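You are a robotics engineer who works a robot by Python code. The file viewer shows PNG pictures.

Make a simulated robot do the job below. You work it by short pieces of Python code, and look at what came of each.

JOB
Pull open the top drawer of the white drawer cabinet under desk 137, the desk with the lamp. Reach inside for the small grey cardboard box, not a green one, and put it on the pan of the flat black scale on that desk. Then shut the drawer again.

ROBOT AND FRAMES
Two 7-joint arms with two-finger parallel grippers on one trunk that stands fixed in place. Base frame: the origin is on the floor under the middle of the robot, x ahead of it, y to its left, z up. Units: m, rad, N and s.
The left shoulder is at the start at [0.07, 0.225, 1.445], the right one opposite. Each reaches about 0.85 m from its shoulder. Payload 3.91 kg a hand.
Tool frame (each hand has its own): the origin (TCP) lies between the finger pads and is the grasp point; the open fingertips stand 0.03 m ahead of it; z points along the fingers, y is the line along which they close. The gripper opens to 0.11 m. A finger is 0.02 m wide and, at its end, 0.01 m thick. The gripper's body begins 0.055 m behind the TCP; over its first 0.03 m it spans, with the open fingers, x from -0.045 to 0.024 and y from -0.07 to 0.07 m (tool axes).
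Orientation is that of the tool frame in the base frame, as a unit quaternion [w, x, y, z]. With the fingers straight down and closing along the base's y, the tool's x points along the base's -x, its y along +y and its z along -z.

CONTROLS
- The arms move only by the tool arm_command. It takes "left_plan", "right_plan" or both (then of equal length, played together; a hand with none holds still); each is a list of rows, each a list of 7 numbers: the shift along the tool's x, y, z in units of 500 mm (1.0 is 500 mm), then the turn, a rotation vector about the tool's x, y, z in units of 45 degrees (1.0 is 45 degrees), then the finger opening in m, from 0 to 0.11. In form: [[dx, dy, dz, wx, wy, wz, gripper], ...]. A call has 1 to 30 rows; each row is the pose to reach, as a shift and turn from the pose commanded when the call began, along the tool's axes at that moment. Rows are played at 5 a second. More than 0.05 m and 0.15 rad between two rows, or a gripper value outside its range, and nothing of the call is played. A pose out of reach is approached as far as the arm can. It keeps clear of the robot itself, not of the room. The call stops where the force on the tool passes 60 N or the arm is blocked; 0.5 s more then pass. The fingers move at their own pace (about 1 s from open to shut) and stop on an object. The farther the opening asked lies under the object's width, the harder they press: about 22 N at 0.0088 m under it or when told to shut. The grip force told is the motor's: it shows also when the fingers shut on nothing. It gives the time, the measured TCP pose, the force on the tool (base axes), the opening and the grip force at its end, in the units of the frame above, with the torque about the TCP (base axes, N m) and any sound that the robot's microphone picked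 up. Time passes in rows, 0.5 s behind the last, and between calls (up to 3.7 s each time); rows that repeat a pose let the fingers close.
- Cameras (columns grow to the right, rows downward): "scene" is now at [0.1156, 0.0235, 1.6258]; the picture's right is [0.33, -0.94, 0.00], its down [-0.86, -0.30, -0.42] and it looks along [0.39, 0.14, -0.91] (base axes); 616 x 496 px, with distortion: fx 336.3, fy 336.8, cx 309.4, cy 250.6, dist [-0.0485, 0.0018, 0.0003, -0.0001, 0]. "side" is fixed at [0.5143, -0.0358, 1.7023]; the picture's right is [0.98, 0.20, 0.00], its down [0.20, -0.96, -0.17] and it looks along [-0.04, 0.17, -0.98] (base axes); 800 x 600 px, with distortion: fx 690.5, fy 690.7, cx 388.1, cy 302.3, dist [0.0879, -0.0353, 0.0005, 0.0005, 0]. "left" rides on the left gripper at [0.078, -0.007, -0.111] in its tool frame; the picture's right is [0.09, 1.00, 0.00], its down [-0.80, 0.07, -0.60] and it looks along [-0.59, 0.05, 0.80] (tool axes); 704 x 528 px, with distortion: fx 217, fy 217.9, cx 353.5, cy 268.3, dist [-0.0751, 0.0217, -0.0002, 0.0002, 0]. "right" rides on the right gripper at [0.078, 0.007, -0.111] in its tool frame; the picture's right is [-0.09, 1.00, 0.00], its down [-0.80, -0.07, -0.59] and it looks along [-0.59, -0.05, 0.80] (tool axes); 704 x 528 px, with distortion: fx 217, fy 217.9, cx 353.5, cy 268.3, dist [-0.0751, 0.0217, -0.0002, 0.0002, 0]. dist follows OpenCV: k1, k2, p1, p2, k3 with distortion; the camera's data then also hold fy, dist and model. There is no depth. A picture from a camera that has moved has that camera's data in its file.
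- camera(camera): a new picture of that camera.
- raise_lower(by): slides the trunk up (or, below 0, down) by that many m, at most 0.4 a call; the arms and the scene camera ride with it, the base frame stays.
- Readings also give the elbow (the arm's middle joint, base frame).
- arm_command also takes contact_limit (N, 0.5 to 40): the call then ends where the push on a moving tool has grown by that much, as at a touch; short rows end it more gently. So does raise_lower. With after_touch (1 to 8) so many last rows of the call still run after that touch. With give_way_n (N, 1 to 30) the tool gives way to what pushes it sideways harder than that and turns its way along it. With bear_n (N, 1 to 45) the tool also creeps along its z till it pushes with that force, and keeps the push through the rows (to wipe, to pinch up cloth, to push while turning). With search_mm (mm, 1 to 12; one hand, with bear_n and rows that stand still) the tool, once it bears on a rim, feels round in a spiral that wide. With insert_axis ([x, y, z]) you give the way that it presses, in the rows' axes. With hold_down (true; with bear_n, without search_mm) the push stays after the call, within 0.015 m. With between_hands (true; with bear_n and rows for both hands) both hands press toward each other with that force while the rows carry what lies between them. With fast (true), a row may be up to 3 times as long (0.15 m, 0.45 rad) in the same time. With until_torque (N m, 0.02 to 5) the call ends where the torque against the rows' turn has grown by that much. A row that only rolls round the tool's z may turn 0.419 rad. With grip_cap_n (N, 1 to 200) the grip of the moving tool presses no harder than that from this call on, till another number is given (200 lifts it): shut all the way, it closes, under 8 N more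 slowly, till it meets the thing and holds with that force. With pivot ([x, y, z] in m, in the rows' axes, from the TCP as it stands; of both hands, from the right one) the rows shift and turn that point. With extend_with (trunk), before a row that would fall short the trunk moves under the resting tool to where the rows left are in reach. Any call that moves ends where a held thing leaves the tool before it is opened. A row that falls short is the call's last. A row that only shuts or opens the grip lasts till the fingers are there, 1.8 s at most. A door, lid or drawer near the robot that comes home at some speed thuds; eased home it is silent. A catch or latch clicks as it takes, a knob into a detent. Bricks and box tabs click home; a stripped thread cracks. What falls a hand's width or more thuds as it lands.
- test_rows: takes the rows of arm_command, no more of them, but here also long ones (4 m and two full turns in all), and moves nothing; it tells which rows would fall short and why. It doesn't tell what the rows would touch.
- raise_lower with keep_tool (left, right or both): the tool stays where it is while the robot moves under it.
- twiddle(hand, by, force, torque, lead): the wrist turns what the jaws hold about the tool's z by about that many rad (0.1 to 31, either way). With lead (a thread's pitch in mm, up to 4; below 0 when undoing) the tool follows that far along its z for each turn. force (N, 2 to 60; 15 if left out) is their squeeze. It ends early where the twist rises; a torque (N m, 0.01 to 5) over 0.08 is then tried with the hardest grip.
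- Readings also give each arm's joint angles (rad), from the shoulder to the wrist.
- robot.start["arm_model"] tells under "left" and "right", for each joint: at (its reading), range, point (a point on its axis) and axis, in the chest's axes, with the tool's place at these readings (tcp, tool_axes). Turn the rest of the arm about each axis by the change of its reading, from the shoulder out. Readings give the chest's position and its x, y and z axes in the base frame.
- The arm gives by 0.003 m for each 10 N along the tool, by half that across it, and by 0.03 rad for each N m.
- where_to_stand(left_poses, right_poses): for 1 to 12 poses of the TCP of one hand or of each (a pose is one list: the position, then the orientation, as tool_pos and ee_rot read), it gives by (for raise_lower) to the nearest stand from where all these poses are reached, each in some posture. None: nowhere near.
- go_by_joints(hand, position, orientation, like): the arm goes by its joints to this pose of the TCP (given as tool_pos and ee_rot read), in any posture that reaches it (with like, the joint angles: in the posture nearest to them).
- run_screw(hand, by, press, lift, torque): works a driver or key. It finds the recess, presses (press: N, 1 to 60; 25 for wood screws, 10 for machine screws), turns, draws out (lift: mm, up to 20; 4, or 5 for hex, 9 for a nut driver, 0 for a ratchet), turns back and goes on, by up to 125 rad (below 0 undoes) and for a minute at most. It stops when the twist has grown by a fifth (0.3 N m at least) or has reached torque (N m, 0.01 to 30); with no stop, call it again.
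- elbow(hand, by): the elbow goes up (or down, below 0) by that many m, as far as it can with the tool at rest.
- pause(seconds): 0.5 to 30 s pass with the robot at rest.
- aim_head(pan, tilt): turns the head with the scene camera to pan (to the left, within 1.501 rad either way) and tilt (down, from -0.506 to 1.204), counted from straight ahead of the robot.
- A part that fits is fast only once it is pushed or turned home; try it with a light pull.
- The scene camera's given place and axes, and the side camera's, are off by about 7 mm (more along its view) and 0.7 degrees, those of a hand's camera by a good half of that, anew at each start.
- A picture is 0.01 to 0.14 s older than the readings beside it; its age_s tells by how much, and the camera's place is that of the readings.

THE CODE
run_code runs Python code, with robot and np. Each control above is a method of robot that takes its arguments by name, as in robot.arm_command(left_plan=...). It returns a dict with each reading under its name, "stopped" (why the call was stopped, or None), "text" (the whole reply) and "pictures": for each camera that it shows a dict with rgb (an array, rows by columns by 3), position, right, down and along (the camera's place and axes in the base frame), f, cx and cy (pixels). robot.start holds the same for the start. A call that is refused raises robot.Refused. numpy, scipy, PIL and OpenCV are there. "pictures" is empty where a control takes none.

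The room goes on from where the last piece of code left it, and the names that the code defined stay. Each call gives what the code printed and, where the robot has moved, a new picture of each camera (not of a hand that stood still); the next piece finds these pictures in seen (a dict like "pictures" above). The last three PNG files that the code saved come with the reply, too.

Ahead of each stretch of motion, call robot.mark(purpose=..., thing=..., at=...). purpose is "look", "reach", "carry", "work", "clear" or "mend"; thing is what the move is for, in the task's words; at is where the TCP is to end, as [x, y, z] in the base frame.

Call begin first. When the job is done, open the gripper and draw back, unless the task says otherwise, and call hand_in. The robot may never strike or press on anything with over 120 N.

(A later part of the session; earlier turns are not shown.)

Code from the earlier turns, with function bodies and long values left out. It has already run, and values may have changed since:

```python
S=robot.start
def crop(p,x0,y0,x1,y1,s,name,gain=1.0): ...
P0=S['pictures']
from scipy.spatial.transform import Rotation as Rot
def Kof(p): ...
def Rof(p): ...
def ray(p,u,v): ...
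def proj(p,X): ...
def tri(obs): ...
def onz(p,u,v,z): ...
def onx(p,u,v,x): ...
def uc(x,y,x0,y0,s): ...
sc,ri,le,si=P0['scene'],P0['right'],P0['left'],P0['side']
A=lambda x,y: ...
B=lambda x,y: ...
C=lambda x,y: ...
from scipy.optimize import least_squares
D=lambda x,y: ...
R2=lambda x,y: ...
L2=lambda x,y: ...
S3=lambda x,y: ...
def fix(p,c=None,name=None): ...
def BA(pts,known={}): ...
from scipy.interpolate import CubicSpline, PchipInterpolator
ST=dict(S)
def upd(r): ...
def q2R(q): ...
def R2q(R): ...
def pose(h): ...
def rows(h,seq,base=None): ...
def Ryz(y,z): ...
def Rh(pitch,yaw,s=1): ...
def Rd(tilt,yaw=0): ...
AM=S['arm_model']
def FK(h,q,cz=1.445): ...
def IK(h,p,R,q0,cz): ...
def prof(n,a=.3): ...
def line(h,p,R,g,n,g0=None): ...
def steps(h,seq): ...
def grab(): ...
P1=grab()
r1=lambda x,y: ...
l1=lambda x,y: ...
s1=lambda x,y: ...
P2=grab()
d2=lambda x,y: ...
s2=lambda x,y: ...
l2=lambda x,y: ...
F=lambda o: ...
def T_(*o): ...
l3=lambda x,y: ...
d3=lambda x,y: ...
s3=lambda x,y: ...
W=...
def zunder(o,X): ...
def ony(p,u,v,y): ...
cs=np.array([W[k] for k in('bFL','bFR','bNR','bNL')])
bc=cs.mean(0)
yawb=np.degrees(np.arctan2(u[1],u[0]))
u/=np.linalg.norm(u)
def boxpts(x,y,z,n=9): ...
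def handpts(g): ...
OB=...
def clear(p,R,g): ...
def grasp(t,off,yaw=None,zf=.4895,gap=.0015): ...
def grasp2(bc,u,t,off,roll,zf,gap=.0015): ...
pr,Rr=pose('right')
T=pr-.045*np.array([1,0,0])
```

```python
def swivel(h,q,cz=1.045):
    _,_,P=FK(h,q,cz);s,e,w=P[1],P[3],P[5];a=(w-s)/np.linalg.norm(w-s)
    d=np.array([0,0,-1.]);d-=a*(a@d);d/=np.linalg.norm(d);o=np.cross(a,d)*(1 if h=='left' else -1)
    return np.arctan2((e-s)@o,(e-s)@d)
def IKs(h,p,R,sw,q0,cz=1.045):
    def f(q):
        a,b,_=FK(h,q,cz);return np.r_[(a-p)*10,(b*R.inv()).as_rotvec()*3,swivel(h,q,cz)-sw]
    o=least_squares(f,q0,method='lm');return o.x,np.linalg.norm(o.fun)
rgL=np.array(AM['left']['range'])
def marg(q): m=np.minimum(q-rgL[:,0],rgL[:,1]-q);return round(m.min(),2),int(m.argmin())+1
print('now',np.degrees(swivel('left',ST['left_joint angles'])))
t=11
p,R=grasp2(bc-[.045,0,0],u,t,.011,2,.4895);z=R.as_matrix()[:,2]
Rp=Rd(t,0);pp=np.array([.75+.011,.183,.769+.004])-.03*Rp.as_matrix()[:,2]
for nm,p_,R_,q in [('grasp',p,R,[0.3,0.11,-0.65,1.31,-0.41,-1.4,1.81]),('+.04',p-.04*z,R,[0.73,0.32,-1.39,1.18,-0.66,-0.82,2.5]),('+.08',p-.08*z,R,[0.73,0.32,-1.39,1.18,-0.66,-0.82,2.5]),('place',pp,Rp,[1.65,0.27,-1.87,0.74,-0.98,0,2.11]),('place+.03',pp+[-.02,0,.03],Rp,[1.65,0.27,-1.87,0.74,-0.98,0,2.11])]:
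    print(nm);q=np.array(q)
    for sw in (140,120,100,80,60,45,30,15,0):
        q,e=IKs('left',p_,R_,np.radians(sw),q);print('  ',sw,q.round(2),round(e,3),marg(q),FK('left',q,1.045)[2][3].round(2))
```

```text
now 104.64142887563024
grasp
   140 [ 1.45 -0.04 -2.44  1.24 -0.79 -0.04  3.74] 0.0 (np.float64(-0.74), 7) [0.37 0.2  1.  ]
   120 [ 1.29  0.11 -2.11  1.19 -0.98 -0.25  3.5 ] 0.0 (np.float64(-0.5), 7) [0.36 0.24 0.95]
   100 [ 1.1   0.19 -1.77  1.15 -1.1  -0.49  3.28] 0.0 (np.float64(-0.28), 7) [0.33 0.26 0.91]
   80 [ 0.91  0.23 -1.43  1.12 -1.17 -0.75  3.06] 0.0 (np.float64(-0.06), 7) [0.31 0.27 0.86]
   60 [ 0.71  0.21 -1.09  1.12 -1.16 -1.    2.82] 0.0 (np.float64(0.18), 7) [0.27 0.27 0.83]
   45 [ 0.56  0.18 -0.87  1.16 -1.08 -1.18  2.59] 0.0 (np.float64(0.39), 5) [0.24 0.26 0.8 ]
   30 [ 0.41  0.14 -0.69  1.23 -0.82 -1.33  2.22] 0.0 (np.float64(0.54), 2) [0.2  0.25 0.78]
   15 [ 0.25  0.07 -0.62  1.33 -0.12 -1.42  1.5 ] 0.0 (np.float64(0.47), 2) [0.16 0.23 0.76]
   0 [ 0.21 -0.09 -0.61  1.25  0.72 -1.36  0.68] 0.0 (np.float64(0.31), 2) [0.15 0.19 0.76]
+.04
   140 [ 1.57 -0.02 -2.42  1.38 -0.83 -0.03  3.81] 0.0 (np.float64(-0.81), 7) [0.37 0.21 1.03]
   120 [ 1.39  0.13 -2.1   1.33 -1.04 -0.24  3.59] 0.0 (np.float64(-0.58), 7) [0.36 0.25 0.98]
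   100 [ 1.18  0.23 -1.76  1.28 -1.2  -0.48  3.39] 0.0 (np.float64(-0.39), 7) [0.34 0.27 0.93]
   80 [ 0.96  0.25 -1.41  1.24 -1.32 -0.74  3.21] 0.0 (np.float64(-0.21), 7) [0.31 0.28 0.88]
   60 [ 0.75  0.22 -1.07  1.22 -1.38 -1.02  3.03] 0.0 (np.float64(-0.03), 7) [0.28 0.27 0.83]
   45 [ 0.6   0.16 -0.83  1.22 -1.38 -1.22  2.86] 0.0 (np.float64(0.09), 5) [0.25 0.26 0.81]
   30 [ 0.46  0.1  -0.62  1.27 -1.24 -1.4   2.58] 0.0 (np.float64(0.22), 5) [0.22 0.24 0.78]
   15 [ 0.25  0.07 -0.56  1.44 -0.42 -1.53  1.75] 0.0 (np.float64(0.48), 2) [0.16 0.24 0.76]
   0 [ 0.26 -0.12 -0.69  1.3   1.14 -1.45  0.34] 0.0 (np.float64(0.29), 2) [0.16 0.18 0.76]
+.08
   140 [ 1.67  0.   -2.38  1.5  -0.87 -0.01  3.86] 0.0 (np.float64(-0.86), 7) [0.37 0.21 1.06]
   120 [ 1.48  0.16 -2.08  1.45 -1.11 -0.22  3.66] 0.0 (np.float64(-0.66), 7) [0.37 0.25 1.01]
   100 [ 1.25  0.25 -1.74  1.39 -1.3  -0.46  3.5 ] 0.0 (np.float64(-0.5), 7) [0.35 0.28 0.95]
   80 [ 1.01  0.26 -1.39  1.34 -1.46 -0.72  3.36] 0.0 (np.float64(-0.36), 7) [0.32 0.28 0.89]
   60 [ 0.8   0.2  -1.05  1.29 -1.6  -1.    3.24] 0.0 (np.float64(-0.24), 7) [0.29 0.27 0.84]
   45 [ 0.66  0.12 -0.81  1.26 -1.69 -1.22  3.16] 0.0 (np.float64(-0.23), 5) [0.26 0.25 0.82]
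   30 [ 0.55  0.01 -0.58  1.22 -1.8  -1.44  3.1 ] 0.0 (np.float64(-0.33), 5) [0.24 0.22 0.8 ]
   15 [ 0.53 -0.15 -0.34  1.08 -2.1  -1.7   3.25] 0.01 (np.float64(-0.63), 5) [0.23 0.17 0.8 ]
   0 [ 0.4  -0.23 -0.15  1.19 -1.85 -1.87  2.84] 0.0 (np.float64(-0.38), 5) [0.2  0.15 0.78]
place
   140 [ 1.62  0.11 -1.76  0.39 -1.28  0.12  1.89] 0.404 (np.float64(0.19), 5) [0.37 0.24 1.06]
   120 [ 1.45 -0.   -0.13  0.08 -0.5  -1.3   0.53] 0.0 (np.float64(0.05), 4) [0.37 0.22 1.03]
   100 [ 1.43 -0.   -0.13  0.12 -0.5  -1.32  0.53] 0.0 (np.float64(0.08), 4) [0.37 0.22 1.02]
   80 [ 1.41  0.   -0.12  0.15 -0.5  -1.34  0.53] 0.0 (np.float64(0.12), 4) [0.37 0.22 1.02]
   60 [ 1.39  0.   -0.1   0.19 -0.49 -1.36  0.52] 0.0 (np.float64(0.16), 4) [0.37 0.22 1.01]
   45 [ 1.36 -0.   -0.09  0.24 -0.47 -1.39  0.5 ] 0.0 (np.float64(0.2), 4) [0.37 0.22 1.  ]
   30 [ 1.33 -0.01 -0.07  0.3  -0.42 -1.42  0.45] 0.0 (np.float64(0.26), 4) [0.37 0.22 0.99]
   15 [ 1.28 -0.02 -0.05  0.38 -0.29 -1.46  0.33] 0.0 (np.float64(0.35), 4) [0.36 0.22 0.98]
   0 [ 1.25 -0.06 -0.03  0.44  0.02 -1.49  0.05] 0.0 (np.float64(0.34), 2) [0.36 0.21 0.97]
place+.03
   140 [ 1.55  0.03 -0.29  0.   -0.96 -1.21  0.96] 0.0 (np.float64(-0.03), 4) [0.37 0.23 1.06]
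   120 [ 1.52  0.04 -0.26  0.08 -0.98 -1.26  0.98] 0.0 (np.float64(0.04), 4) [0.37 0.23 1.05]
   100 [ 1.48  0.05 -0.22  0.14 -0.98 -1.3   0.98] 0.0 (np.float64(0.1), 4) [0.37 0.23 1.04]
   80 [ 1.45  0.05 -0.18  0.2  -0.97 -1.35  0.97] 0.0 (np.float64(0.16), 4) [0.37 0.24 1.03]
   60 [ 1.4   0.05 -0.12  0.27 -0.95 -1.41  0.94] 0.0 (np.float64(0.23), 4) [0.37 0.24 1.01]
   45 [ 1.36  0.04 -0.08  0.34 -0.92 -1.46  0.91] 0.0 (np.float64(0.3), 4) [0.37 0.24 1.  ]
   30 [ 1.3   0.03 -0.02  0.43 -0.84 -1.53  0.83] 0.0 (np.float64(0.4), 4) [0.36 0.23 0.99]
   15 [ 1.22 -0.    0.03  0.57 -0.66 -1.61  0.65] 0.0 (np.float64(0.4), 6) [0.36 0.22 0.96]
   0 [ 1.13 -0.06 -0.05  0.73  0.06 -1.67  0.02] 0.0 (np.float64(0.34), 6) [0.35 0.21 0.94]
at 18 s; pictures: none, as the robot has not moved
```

```python
q0=np.array(ST['left_joint angles'])
for back in (.07,.09):
  for seed in ([0.2,0.05,-0.55,1.55,-0.2,-1.65,1.5],):
    q1,e=IK('left',p-back*z,R,np.array(seed),1.045);print(back,p-back*z,q1,e)
    for s in np.linspace(0,1,11):
        a,b,P=FK('left',q0+(q1-q0)*s,1.045);print('  ',round(s,1),a.round(3),b.as_matrix()[:,2].round(2),'el',P[3].round(2),'wr',P[5].round(2),clear(a,b,.11))
# row paths with more lean on the way
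def spl(h,wps,n,g=None,base=None,a=.3):
    p0,R0=base or pose(h);ps=np.array([p0]+[w[0] for w in wps]);Rs=[R0]+[w[1] for w in wps]
    rv=np.array([(R_*R0.inv()).as_rotvec() for R_ in Rs])
    d=np.linalg.norm(np.diff(ps,axis=0),axis=1)+.1*np.linalg.norm(np.diff(rv,axis=0),axis=1);s=np.r_[0,np.cumsum(d)]/d.sum()
    f=PchipInterpolator(s,np.c_[ps,rv])
    return [(f(x)[:3],Rot.from_rotvec(f(x)[3:])*R0,g) for x in prof(n,a)]
for tm in (20,35,45):
    seq=spl('left',[(np.array([.44,.2,.66]),Rd(tm,30)),(p-.07*z,R)],16,.038)+[(p-.03*z,R,.038),(p,R,.038)]
    print(tm,steps('left',seq),robot.test_rows(left_plan=rows('left',seq))['text'])
```

```text
0.07 [0.4747 0.0468 0.592 ] [ 0.2172  0.0626 -0.5829  1.5479 -0.1822 -1.621   1.5329] 1.7018058428128803e-05
   0.0 [0.396 0.338 0.772] [ 0.5   0.   -0.87] el [0.05 0.52 1.07] wr [0.3  0.34 0.94] {}
   0.1 [0.444 0.309 0.768] [ 0.59 -0.03 -0.81] el [0.09 0.52 1.04] wr [0.33 0.31 0.92] {}
   0.2 [0.485 0.278 0.763] [ 0.66 -0.04 -0.75] el [0.12 0.52 1.  ] wr [0.36 0.29 0.9 ] {}
   0.3 [0.518 0.249 0.756] [ 0.71 -0.04 -0.7 ] el [0.15 0.5  0.96] wr [0.38 0.26 0.89] {'fing-desk': 0.0275}
   0.4 [0.543 0.222 0.745] [ 0.74 -0.02 -0.67] el [0.17 0.48 0.92] wr [0.4  0.23 0.87] {'fing-desk': 0.0}
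   0.5 [0.559 0.197 0.73 ] [ 0.74  0.02 -0.67] el [0.18 0.45 0.88] wr [0.42 0.19 0.86] {'fing-desk': 0.0}
   0.6 [0.566 0.173 0.708] [ 0.71  0.07 -0.71] el [0.18 0.41 0.84] wr [0.43 0.16 0.84] {'fing-desk': 0.0, 'body-desk': 0.0258}
   0.7 [0.561 0.148 0.681] [ 0.63  0.11 -0.77] el [0.18 0.37 0.81] wr [0.44 0.13 0.83] {'fing-desk': 0.0, 'body-desk': 0.005}
   0.8 [0.544 0.12  0.65 ] [ 0.52  0.13 -0.84] el [0.18 0.33 0.78] wr [0.45 0.09 0.81] {'fing-cab': 0.0379, 'fing-desk': 0.0169, 'body-desk': 0.0068}
   0.9 [0.515 0.087 0.619] [ 0.36  0.14 -0.92] el [0.17 0.28 0.77] wr [0.45 0.06 0.79] {'fing-cab': 0.0339, 'body-desk': 0.0308}
   1.0 [0.475 0.047 0.592] [ 0.16  0.11 -0.98] el [0.15 0.23 0.76] wr [0.44 0.03 0.78] {'fing-wall': 0.0156}
0.09 [0.4715 0.0446 0.6116] [ 0.2128  0.0535 -0.574   1.6018 -0.1872 -1.6771  1.5292] 1.543257915842004e-05
   0.0 [0.396 0.338 0.772] [ 0.5   0.   -0.87] el [0.05 0.52 1.07] wr [0.3  0.34 0.94] {}
   0.1 [0.443 0.307 0.768] [ 0.59 -0.03 -0.8 ] el [0.09 0.52 1.04] wr [0.33 0.31 0.92] {}
   0.2 [0.484 0.275 0.764] [ 0.67 -0.04 -0.74] el [0.12 0.52 1.  ] wr [0.36 0.28 0.91] {}
   0.3 [0.516 0.244 0.759] [ 0.72 -0.04 -0.69] el [0.15 0.5  0.96] wr [0.38 0.25 0.89] {'fing-desk': 0.0301}
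   0.4 [0.54  0.216 0.751] [ 0.75 -0.02 -0.66] el [0.17 0.48 0.92] wr [0.4  0.22 0.88] {'fing-desk': 0.001}
   0.5 [0.555 0.191 0.737] [ 0.75  0.02 -0.66] el [0.18 0.45 0.88] wr [0.41 0.19 0.86] {'fing-desk': 0.0}
   0.6 [0.561 0.167 0.718] [ 0.71  0.07 -0.7 ] el [0.18 0.41 0.84] wr [0.43 0.15 0.85] {'fing-desk': 0.0, 'body-desk': 0.0361}
   0.7 [0.556 0.143 0.693] [ 0.64  0.11 -0.76] el [0.18 0.37 0.81] wr [0.43 0.12 0.84] {'fing-desk': 0.0, 'body-desk': 0.0152}
   0.8 [0.54  0.115 0.665] [ 0.52  0.14 -0.84] el [0.18 0.33 0.78] wr [0.44 0.09 0.82] {'fing-desk': 0.0135, 'body-desk': 0.012}
   0.9 [0.511 0.083 0.636] [ 0.36  0.14 -0.92] el [0.16 0.28 0.77] wr [0.44 0.06 0.81] {'fing-desk': 0.0398, 'body-desk': 0.0287}
   1.0 [0.471 0.045 0.612] [ 0.16  0.11 -0.98] el [0.15 0.23 0.76] wr [0.44 0.02 0.8 ] {'fing-wall': 0.0352}
20 (np.float64(0.04), 0.092) left hand would fall short: row 8, 9, 10, 11, 12, 13, 14, 15, 16, 17 (row 8: joint 5, 7 at its end (1 is at the shoulder); short by 0.021 m and 0.052 rad; another posture of the arm reaches the last pose; with extend_with the robot looks for a place from which the rows are in reach)
35 (np.float64(0.04), 0.098) left hand would fall short: row 7, 8, 9, 10, 11, 12, 13, 14, 15, 16, 17 (row 7: joint 5, 7 at its end (1 is at the shoulder); short by 0.007 m and 0.017 rad; another posture of the arm reaches the last pose; with extend_with the robot looks for a place from which the rows are in reach)
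45 (np.float64(0.04), 0.129) every row is in reach
at 18 s; pictures: scene, side
```

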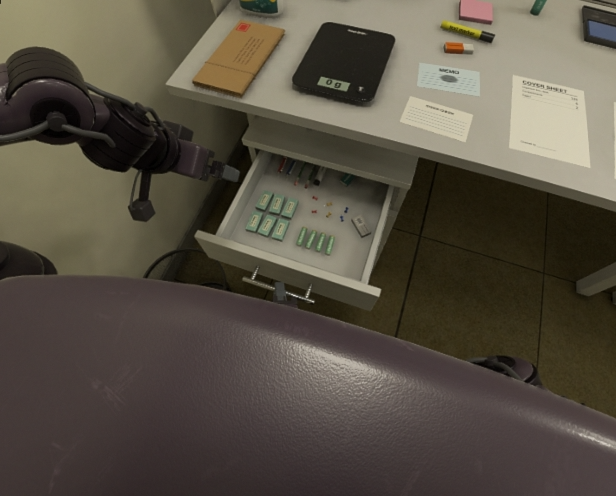

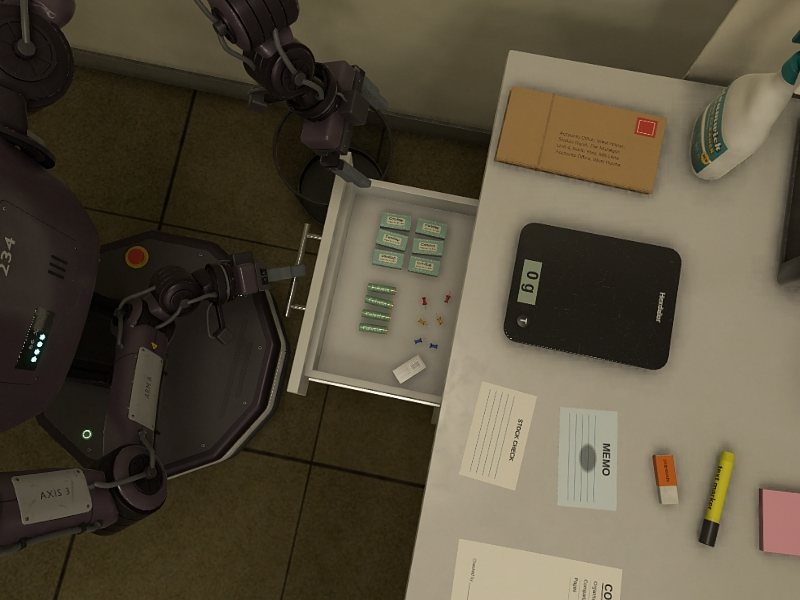

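```python
def carry(base,pp,Rp,tm=35,n=14):
    p,R=base;z=R.as_matrix()[:,2]
    return spl('left',[(p+[-.008,.004,.075],R),(np.array([.475,.10,.75]),Rd(tm-3,28)),(np.array([.54,.145,.85]),Rd(tm,12)),(np.array([.67,.175,.855]),Rd(22,2)),(pp+[-.003,0,.02],Rp)],n,0.,base)
for tm,ym,mid in [(45,30,[.44,.2,.66]),(50,30,[.44,.2,.67]),(45,20,[.44,.2,.67]),(45,10,[.44,.18,.67]),(40,10,[.44,.16,.66]),(50,10,[.44,.18,.67])]:
    seq=spl('left',[(np.array(mid),Rd(tm,ym)),(p-.07*z,R)],13,.038)+[(p,R,.038)]
    seq+=carry((p,R),pp,Rp,35,15)+[(pp,Rp,0)]
    print(tm,ym,robot.test_rows(left_plan=rows('left',seq),right_plan=rows('right',[(T,Rr,0)]*30))['text'])
for a,b,g in seq: print(a,clear(a,b,.05))
```

```text
45 30 every row is in reach
50 30 every row is in reach
45 20 every row is in reach
45 10 every row is in reach
40 10 every row is in reach
50 10 every row is in reach
[0.3997 0.3341 0.7662] {}
[0.4037 0.3189 0.7565] {}
[0.4109 0.2914 0.7391] {}
[0.4199 0.2568 0.7173] {}
[0.4288 0.2227 0.6961] {}
[0.4372 0.1905 0.6764] {}
[0.4452 0.1602 0.6581] {}
[0.4527 0.1311 0.6407] {}
[0.4599 0.1034 0.6244] {}
[0.4665 0.0782 0.6097] {}
[0.4713 0.0599 0.5993] {'fing-wall': 0.0293}
[0.4737 0.0504 0.594 ] {'fing-wall': 0.0192}
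[0.4747 0.0468 0.592 ] {'fing-wall': 0.0158}
[0.4859 0.0545 0.5233] {'fing-wall': 0.0026, 'body-wall': 0.0267}
[0.4846 0.0546 0.533 ] {'fing-wall': 0.0039, 'body-wall': 0.0364}
[0.4818 0.0555 0.5555] {'fing-wall': 0.0076}
[0.478  0.0581 0.5947] {'fing-wall': 0.0241}
[0.4766 0.0652 0.6421] {}
[0.4755 0.0786 0.6899] {}
[0.475  0.0946 0.7348] {}
[0.4822 0.1116 0.783 ] {}
[0.512  0.1317 0.8322] {}
[0.5489 0.1484 0.8508] {}
[0.5986 0.1621 0.8536] {}
[0.6544 0.1727 0.8549] {}
[0.699  0.1786 0.8497] {}
[0.7295 0.1816 0.8356] {}
[0.7455 0.1827 0.8264] {}
[0.7523 0.183  0.8224] {'fing-desk': 0.0371}
[0.7553 0.183  0.8024] {'fing-desk': 0.0171}
at 18 s; pictures: scene, side
```

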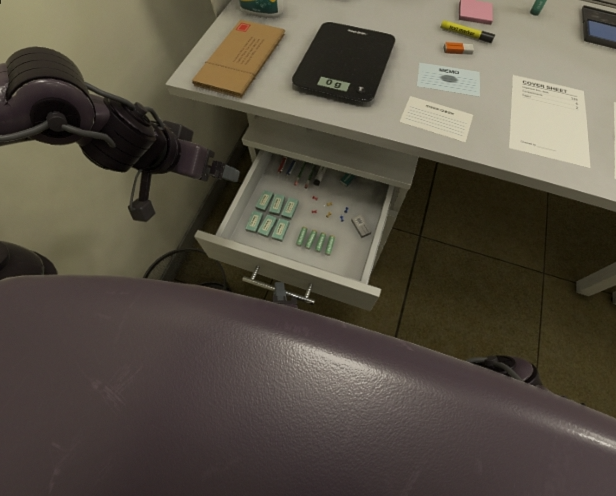

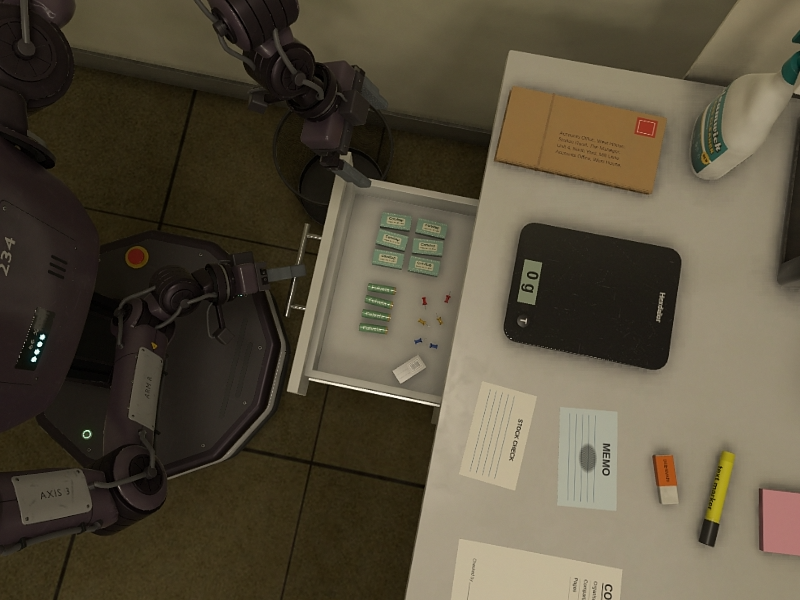

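```python
pr,Rr=pose('right');T=pr+[-.045,.0005,0]
robot.mark(purpose='work',thing='top drawer',at=T.tolist())
r=upd(robot.arm_command(right_plan=rows('right',[(pr+(T-pr)*s,Rr,0.) for s in np.linspace(0,1,10)[1:]]),contact_limit=12));print(r['text'])
```

```text
time_s: 20.1
left_tool_pos: [0.3982, 0.3402, 0.7699]
left_ee_rot: [0.258, 0.0, 0.966, -0.002]
left_ft_force: [0.3, 0.2, 0.2]
left_torque: [0.01, 0.01, -0.03]
left_finger_gap: 0.11
left_gripper_force: 0.1
left_joint angles: [0.805, 1.73, -1.038, 2.382, -0.895, -0.398, 2.136]
left_elbow: [0.0549, 0.523, 1.0731]
right_tool_pos: [0.2445, 0.1703, 0.5258]
right_ee_rot: [-0.467, 0.678, -0.531, 0.202]
right_ft_force: [3.1, 2.9, -0.2]
right_torque: [-0.03, 0.03, 0.1]
right_finger_gap: 0.0119
right_gripper_force: 22.3
right_joint angles: [0.309, -0.047, -2.14, 1.21, 1.22, -0.723, -0.677]
right_elbow: [0.1481, -0.1921, 0.7554]
right joints allow a turn about the tool's z of: [4.363, -0.698]
trunk travel left (down, up): [-0.54, 0.4]
chest position: [0.003, 0.0029, 1.0441]
chest axes: [[1.0, 0.0, -0.0024], [0.0, 1.0, -0.0028], [0.0024, 0.0028, 1.0]]
head pan, tilt: [0.342, 1.138]
at 20 s; pictures: scene, right, side
```

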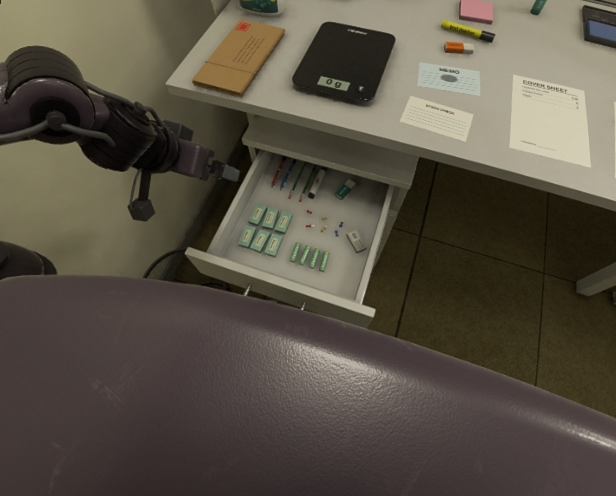

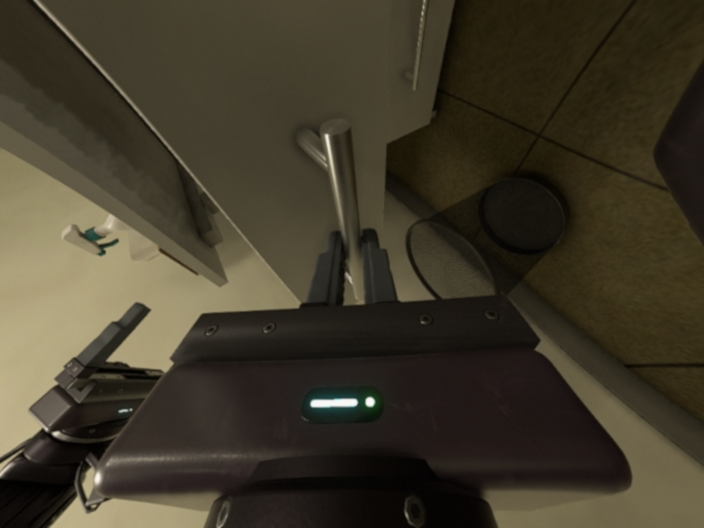

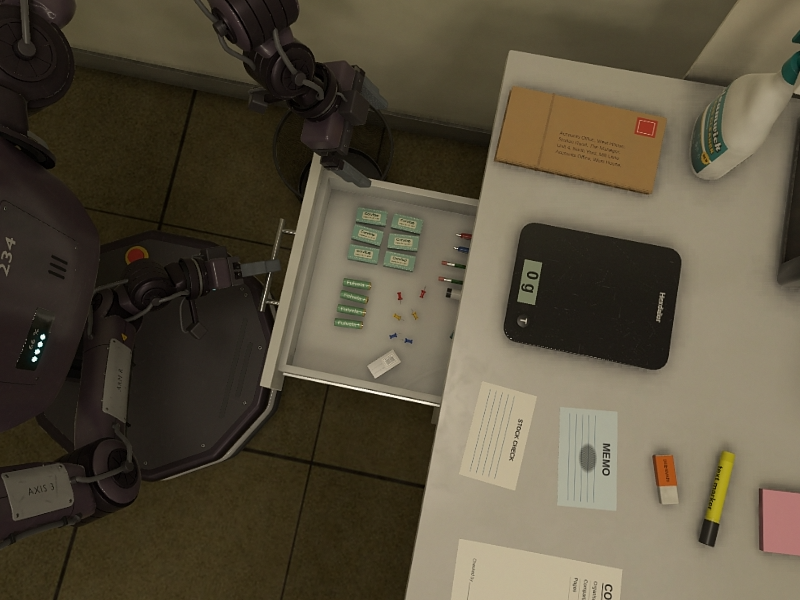

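```python
P3=grab();P3['left']=dict(robot.camera(camera='left')['pictures']['left'],name='left')
sh=np.array([-.0436,0,0]);OB['front']=([.294,-.03,.46],[.314,.386,.579]);OB['wall']=([.31,.001,.47],[.9,.013,.547])
p,R=grasp2(bc+sh,u,11,.011,2,.4895);z=R.as_matrix()[:,2]
preb=p+[-.008,0,.062]
seq=spl('left',[(np.array([.44,.19,.67]),Rd(45,18)),(preb,R)],18,.038)
tx=robot.test_rows(left_plan=rows('left',seq+[(p,R,.038)]))['text'];print(steps('left',seq),tx,[clear(a,b,.038) for a,b,g in seq])
if tx.startswith('every'):
    robot.mark(purpose='reach',thing='small grey cardboard box',at=p.tolist())
    r=upd(robot.arm_command(left_plan=rows('left',seq)));print(preb,R2q(R),r['text'])
```

```text
(np.float64(0.029), 0.129) every row is in reach [{}, {}, {}, {}, {}, {}, {}, {}, {}, {}, {}, {}, {}, {}, {'fing-wall': 0.0394}, {'fing-wall': 0.0279}, {'fing-wall': 0.0219}, {'fing-wall': 0.0189}]
[0.4793 0.0545 0.5853] [0.09526295199525507, -0.378876991199353, 0.9203080065308672, 0.020257557405977924] time_s: 24.7
left_tool_pos: [0.4795, 0.0547, 0.5851]
left_ee_rot: [0.095, -0.378, 0.921, 0.019]
left_ft_force: [-0.2, 0.0, 0.1]
left_torque: [0.01, -0.03, -0.01]
left_finger_gap: 0.0383
left_gripper_force: 0.0
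left_joint angles: [0.218, 0.07, -0.562, 1.536, -0.23, -1.602, 1.559]
left_elbow: [0.1517, 0.2334, 0.756]
right_tool_pos: [0.2433, 0.1695, 0.5257]
right_ee_rot: [-0.466, 0.677, -0.532, 0.202]
right_ft_force: [3.0, 4.2, -0.1]
right_torque: [-0.06, 0.1, 0.04]
right_finger_gap: 0.0119
right_gripper_force: 21.6
right_joint angles: [0.305, -0.051, -2.138, 1.208, 1.22, -0.726, -0.679]
right_elbow: [0.151, -0.1902, 0.7568]
left joints allow a turn about the tool's z of: [5.585, -2.793]
trunk travel left (down, up): [-0.54, 0.4]
chest position: [0.0031, 0.0003, 1.0446]
chest axes: [[1.0, 0.0, -0.0029], [0.0, 1.0, -0.0011], [0.0029, 0.0011, 1.0]]
head pan, tilt: [0.342, 1.138]
at 25 s; pictures: scene, left, side
```

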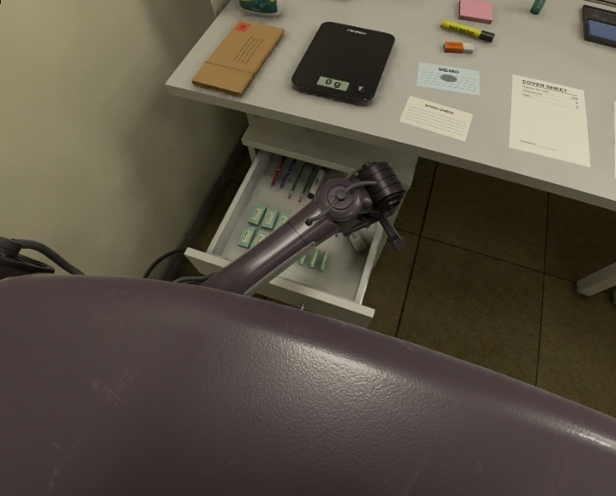

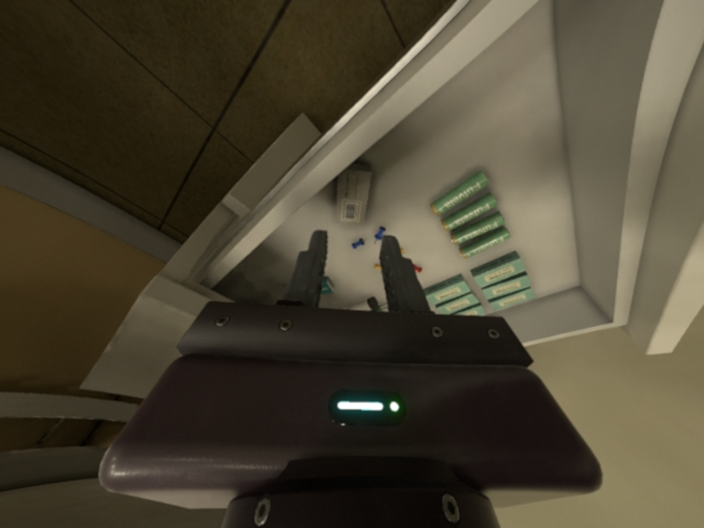

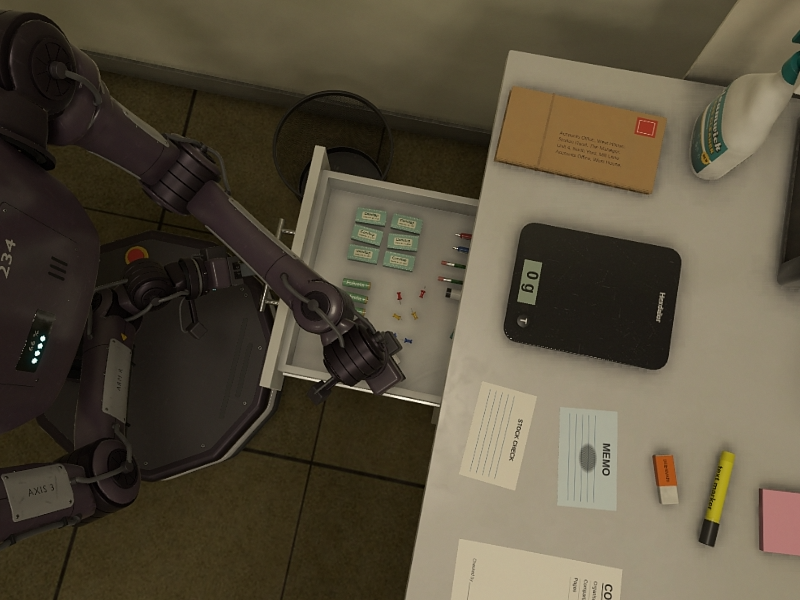

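```python
P4=grab()
x0,y0,s=290,140,8
crop(P4['left'],x0,y0,420,280,s,'a.png',1.9)
fl=fix(P4['left']);pl,Rl=pose('left')
cp=lambda X:((proj(fl,X)-[x0,y0]+.5)*s-.5).round(0).tolist()
sh=np.array([-.0448,0,0])
print(cp(cs+sh),cp([W['blue1']+sh,W['blue2']+sh]))
print('tips',cp(Rl.apply([[.01,.0192,.03],[.01,-.0192,.03],[-.01,.0192,.03],[-.01,-.0192,.03]])+pl))
print('wall',cp([[.45,.013,.547],[.5,.013,.547]]))
crop(P3['side'],330,310,450,430,8,'b.png',1.3)
```

```text
[[599.0, 686.0], [396.0, 656.0], [414.0, 222.0], [664.0, 258.0]] [[739.0, 750.0], [561.0, 832.0]]
tips [[757.0, 762.0], [331.0, 730.0], [722.0, 946.0], [326.0, 918.0]]
wall [[504.0, 184.0], [73.0, 557.0]]
at 25 s; pictures: a.png, b.png
```

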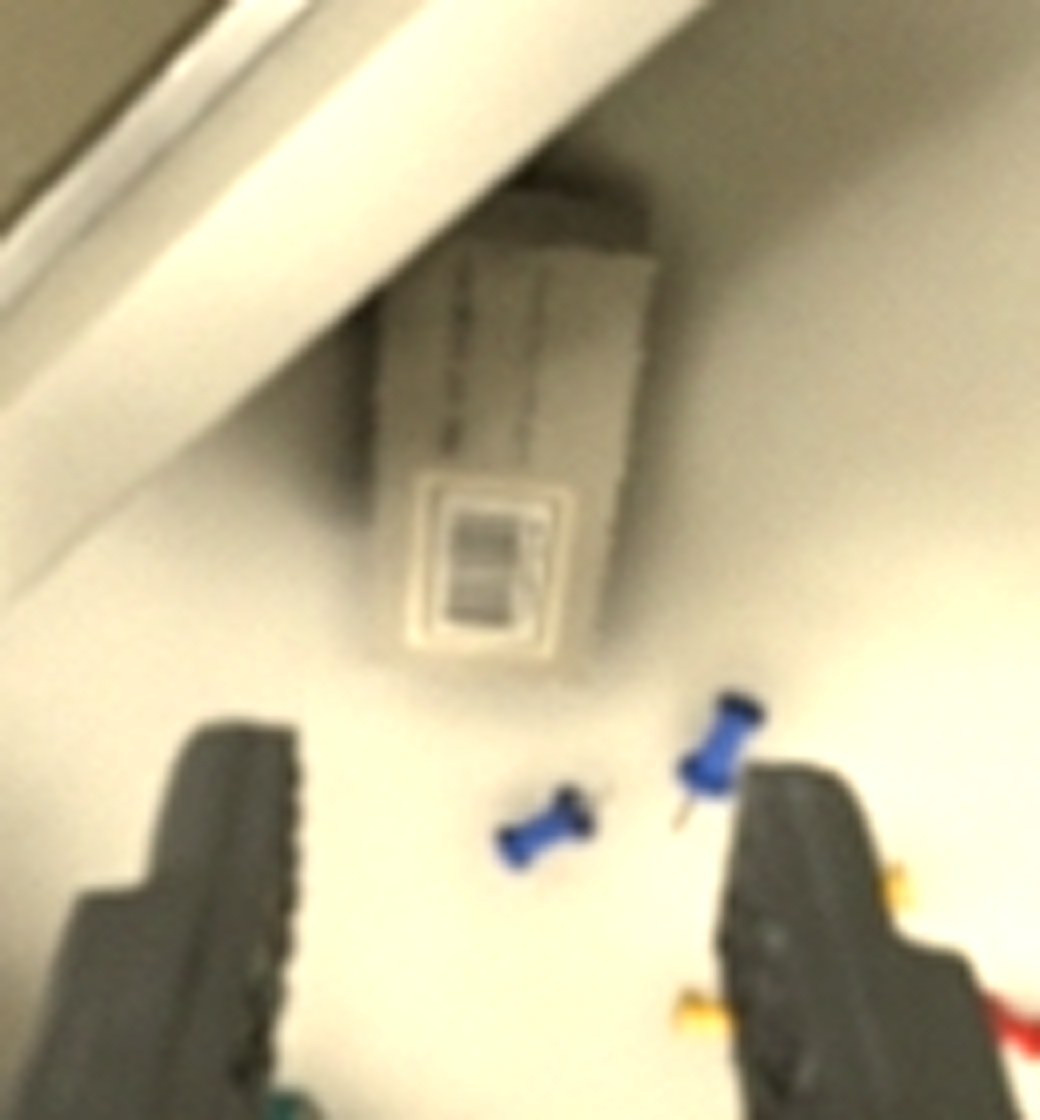

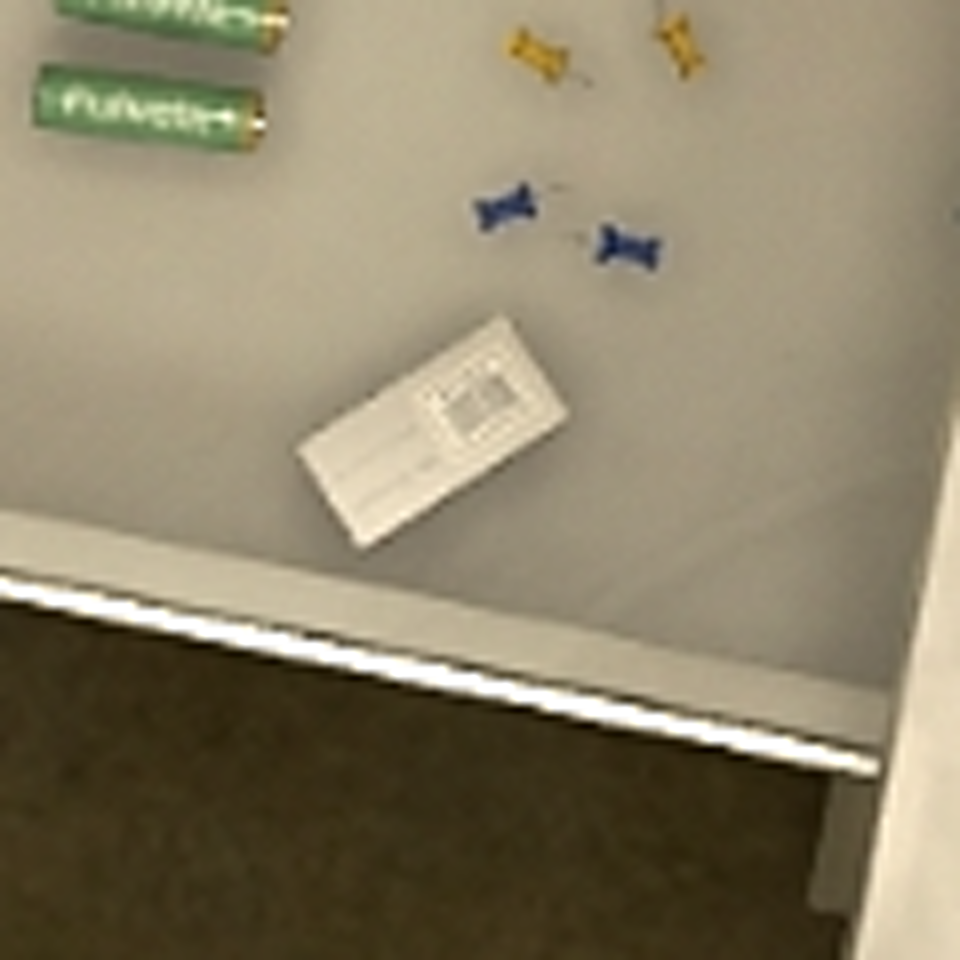

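```python
p,R=grasp2(bc+[-.0443,0,0],u,11,.011,2,.4895,gap=.001)
pl,Rl=pose('left')
robot.mark(purpose='reach',thing='small grey cardboard box',at=p.tolist())
r=upd(robot.arm_command(left_plan=rows('left',[(pl+(p-pl)*s,R,.038) for s in np.linspace(0,1,14)[1:]]),contact_limit=5));print(p,r['text'])
if r['stopped'] is None and np.linalg.norm(pose('left')[0]-p)<.003:
    r=upd(robot.arm_command(left_plan=[[0,0,0,0,0,0,0.0]],grip_cap_n=12));print(r['text'])
```

```text
[0.4866 0.0545 0.5228] time_s: 27.8
left_tool_pos: [0.4892, 0.0553, 0.5225]
left_ee_rot: [0.095, -0.378, 0.921, 0.02]
left_ft_force: [0.2, 0.2, -0.4]
left_torque: [-0.01, 0.03, 0.0]
left_finger_gap: 0.0383
left_gripper_force: 0.1
left_joint angles: [0.262, 0.077, -0.625, 1.326, -0.185, -1.421, 1.569]
left_elbow: [0.1625, 0.236, 0.7588]
right_tool_pos: [0.2432, 0.1695, 0.5257]
right_ee_rot: [-0.466, 0.677, -0.532, 0.202]
right_ft_force: [1.4, 3.4, 0.4]
right_torque: [-0.05, 0.13, 0.07]
right_finger_gap: 0.0119
right_gripper_force: 22.4
right_joint angles: [0.305, -0.051, -2.138, 1.208, 1.22, -0.726, -0.679]
right_elbow: [0.151, -0.1902, 0.7568]
left joints allow a turn about the tool's z of: [6.283, -2.094]
trunk travel left (down, up): [-0.54, 0.4]
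chest position: [0.0031, 0.0003, 1.0446]
chest axes: [[1.0, 0.0, -0.0029], [0.0, 1.0, -0.0011], [0.0029, 0.0011, 1.0]]
head pan, tilt: [0.342, 1.138]
time_s: 29.3
left_tool_pos: [0.4891, 0.0552, 0.523]
left_ee_rot: [0.098, -0.382, 0.919, 0.023]
left_ft_force: [-0.2, 0.2, -0.2]
left_mean force: [-0.15, -0.09, 0.31]
left_torque: [0.0, 0.0, -0.01]
left_finger_gap: 0.0262
left_gripper_force: 10.4
left_joint angles: [0.264, 0.079, -0.63, 1.328, -0.178, -1.424, 1.574]
left_elbow: [0.1627, 0.2384, 0.7597]
right_tool_pos: [0.2432, 0.1695, 0.5257]
right_ee_rot: [-0.466, 0.677, -0.532, 0.202]
right_ft_force: [2.0, 3.3, 0.3]
right_mean force: [1.67, 3.69, 0.06]
right_torque: [-0.09, 0.11, 0.05]
right_finger_gap: 0.0119
right_gripper_force: 21.7
right_joint angles: [0.305, -0.051, -2.138, 1.208, 1.22, -0.726, -0.679]
right_elbow: [0.151, -0.1902, 0.7568]
left joints allow a turn about the tool's z of: [6.283, -2.094]
trunk travel left (down, up): [-0.54, 0.4]
chest position: [0.0031, 0.0003, 1.0446]
chest axes: [[1.0, 0.0, -0.0029], [0.0, 1.0, -0.0011], [0.0029, 0.0011, 1.0]]
head pan, tilt: [0.342, 1.138]
at 29 s; pictures: scene, left, side
```

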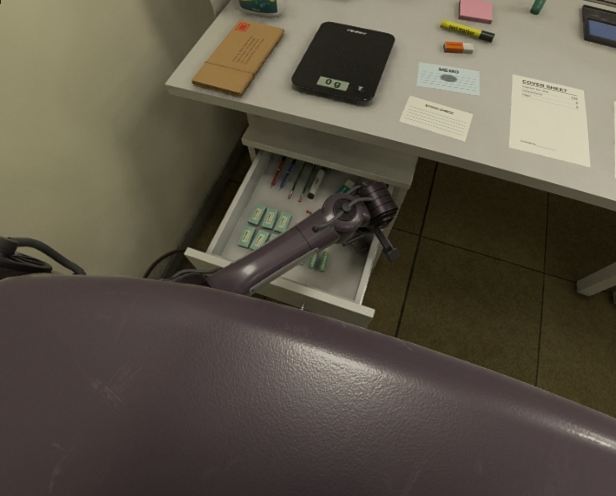

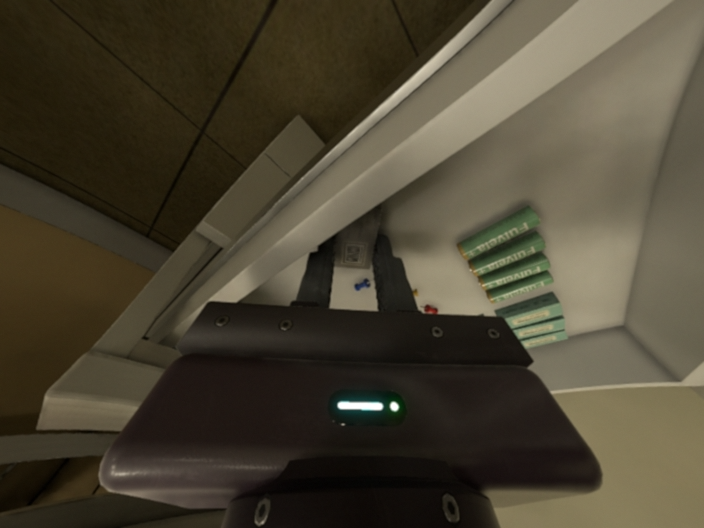

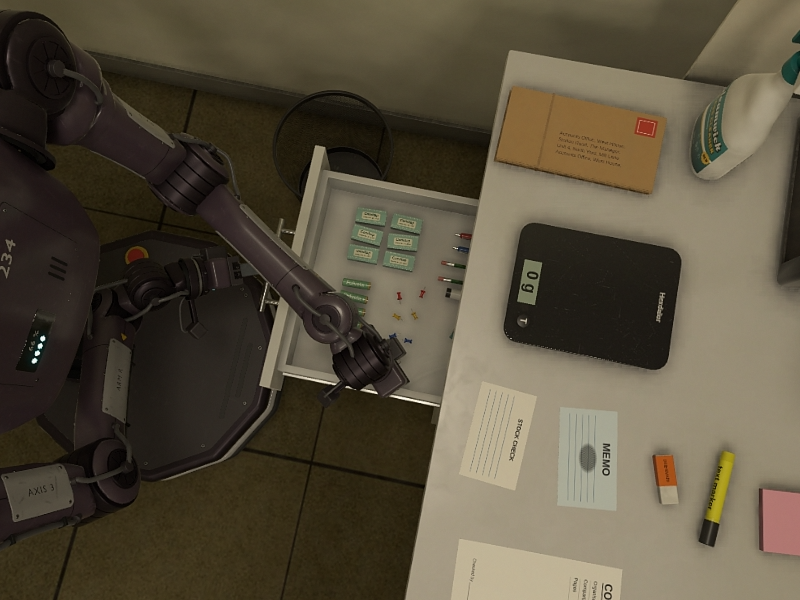

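```python
pg,Rg=pose('left')
Rp=Rd(11.3,0);pp=np.array([.758,.181,.769+pg[2]-.4895])
seq=spl('left',[(pg+[-.004,.009,.07],Rg),(np.array([.475,.10,.75]),Rd(32,28)),(np.array([.54,.145,.85]),Rd(35,12)),(np.array([.67,.175,.858]),Rd(22,2)),(pp+[-.002,0,.018],Rp)],26,0.,a=.2)
tx=robot.test_rows(left_plan=rows('left',seq+[(pp-[0,0,.005],Rp,0)]))['text'];print(steps('left',seq),tx,[clear(a,b,.027) for a,b,g in seq])
if tx.startswith('every') and steps('left',seq)[1]<.15:
    robot.mark(purpose='carry',thing='small grey cardboard box',at=pp.tolist())
    r=upd(robot.arm_command(left_plan=rows('left',seq)));print(pp,r['text'])
```

```text
(np.float64(0.032), 0.099) every row is in reach [{'fing-wall': 0.0124, 'body-wall': 0.0308}, {'fing-wall': 0.0147}, {'fing-wall': 0.0189}, {'fing-wall': 0.0295}, {}, {}, {}, {}, {}, {}, {}, {}, {}, {}, {}, {}, {}, {}, {}, {}, {}, {}, {}, {}, {'fing-desk': 0.0372}, {'fing-desk': 0.0351}]
[0.758  0.181  0.8025] time_s: 36.1
left_tool_pos: [0.7534, 0.1816, 0.8191]
left_ee_rot: [0.097, 0.003, 0.995, -0.003]
left_ft_force: [0.7, -1.1, -0.6]
left_torque: [-0.01, 0.02, 0.02]
left_finger_gap: 0.0262
left_gripper_force: 10.6
left_joint angles: [1.257, -0.021, -0.021, 0.478, -0.379, -1.534, 0.4]
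left_elbow: [0.3591, 0.2168, 0.9697]
right_tool_pos: [0.2431, 0.1695, 0.5257]
right_ee_rot: [-0.466, 0.677, -0.532, 0.203]
right_ft_force: [0.8, 2.9, 0.2]
right_torque: [-0.01, 0.06, 0.02]
right_finger_gap: 0.0119
right_gripper_force: 22.0
right_joint angles: [0.304, -0.051, -2.14, 1.203, 1.223, -0.723, -0.679]
right_elbow: [0.1508, -0.1949, 0.7569]
left joints allow a turn about the tool's z of: [3.665, -3.491]
trunk travel left (down, up): [-0.54, 0.4]
chest position: [0.0044, 0.0026, 1.0455]
chest axes: [[1.0, 0.0, -0.0042], [0.0, 1.0, -0.0014], [0.0042, 0.0014, 1.0]]
head pan, tilt: [0.342, 1.138]
at 36 s; pictures: scene, left, side
```

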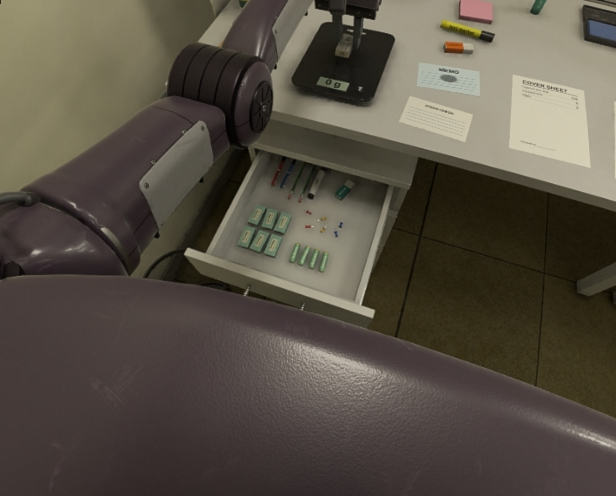

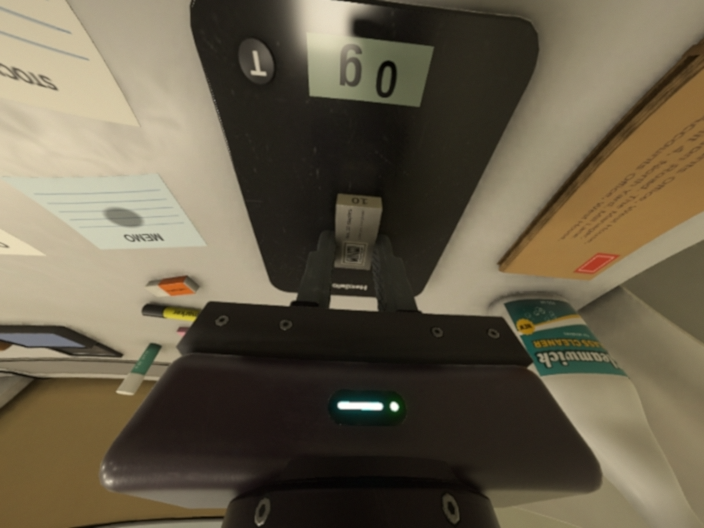

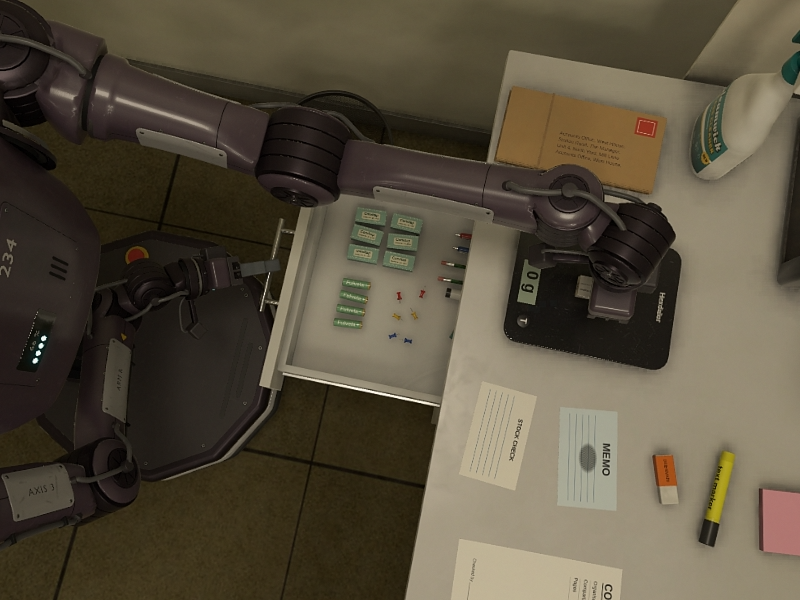

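```python
P5=grab()
crop(P5['left'],225,10,465,310,4,'a.png',1.6)
crop(P5['scene'],290,0,400,110,8,'b.png',1.6)
dl=[(306.5,32),(434,46),(420,107),(309,95.5)]
ds=[(351,306),(373,178),(427,187),(406,315)]
for a,b in zip(dl,ds): print(T_((P5['left'],*a),D(*b)))
```

```text
(array([0.6504, 0.1494, 0.7666]), [[-0.2, 0.8], [-0.2, -0.1]])
(array([0.6499, 0.2099, 0.7687]), [[-0.8, -0.0], [-0.0, -0.2]])
(array([0.6754, 0.2119, 0.7632]), [[-0.4, 0.3], [-0.1, -0.1]])
(array([0.6747, 0.1496, 0.7693]), [[-0.0, 1.1], [-0.4, -0.1]])
at 36 s; pictures: a.png, b.png
```

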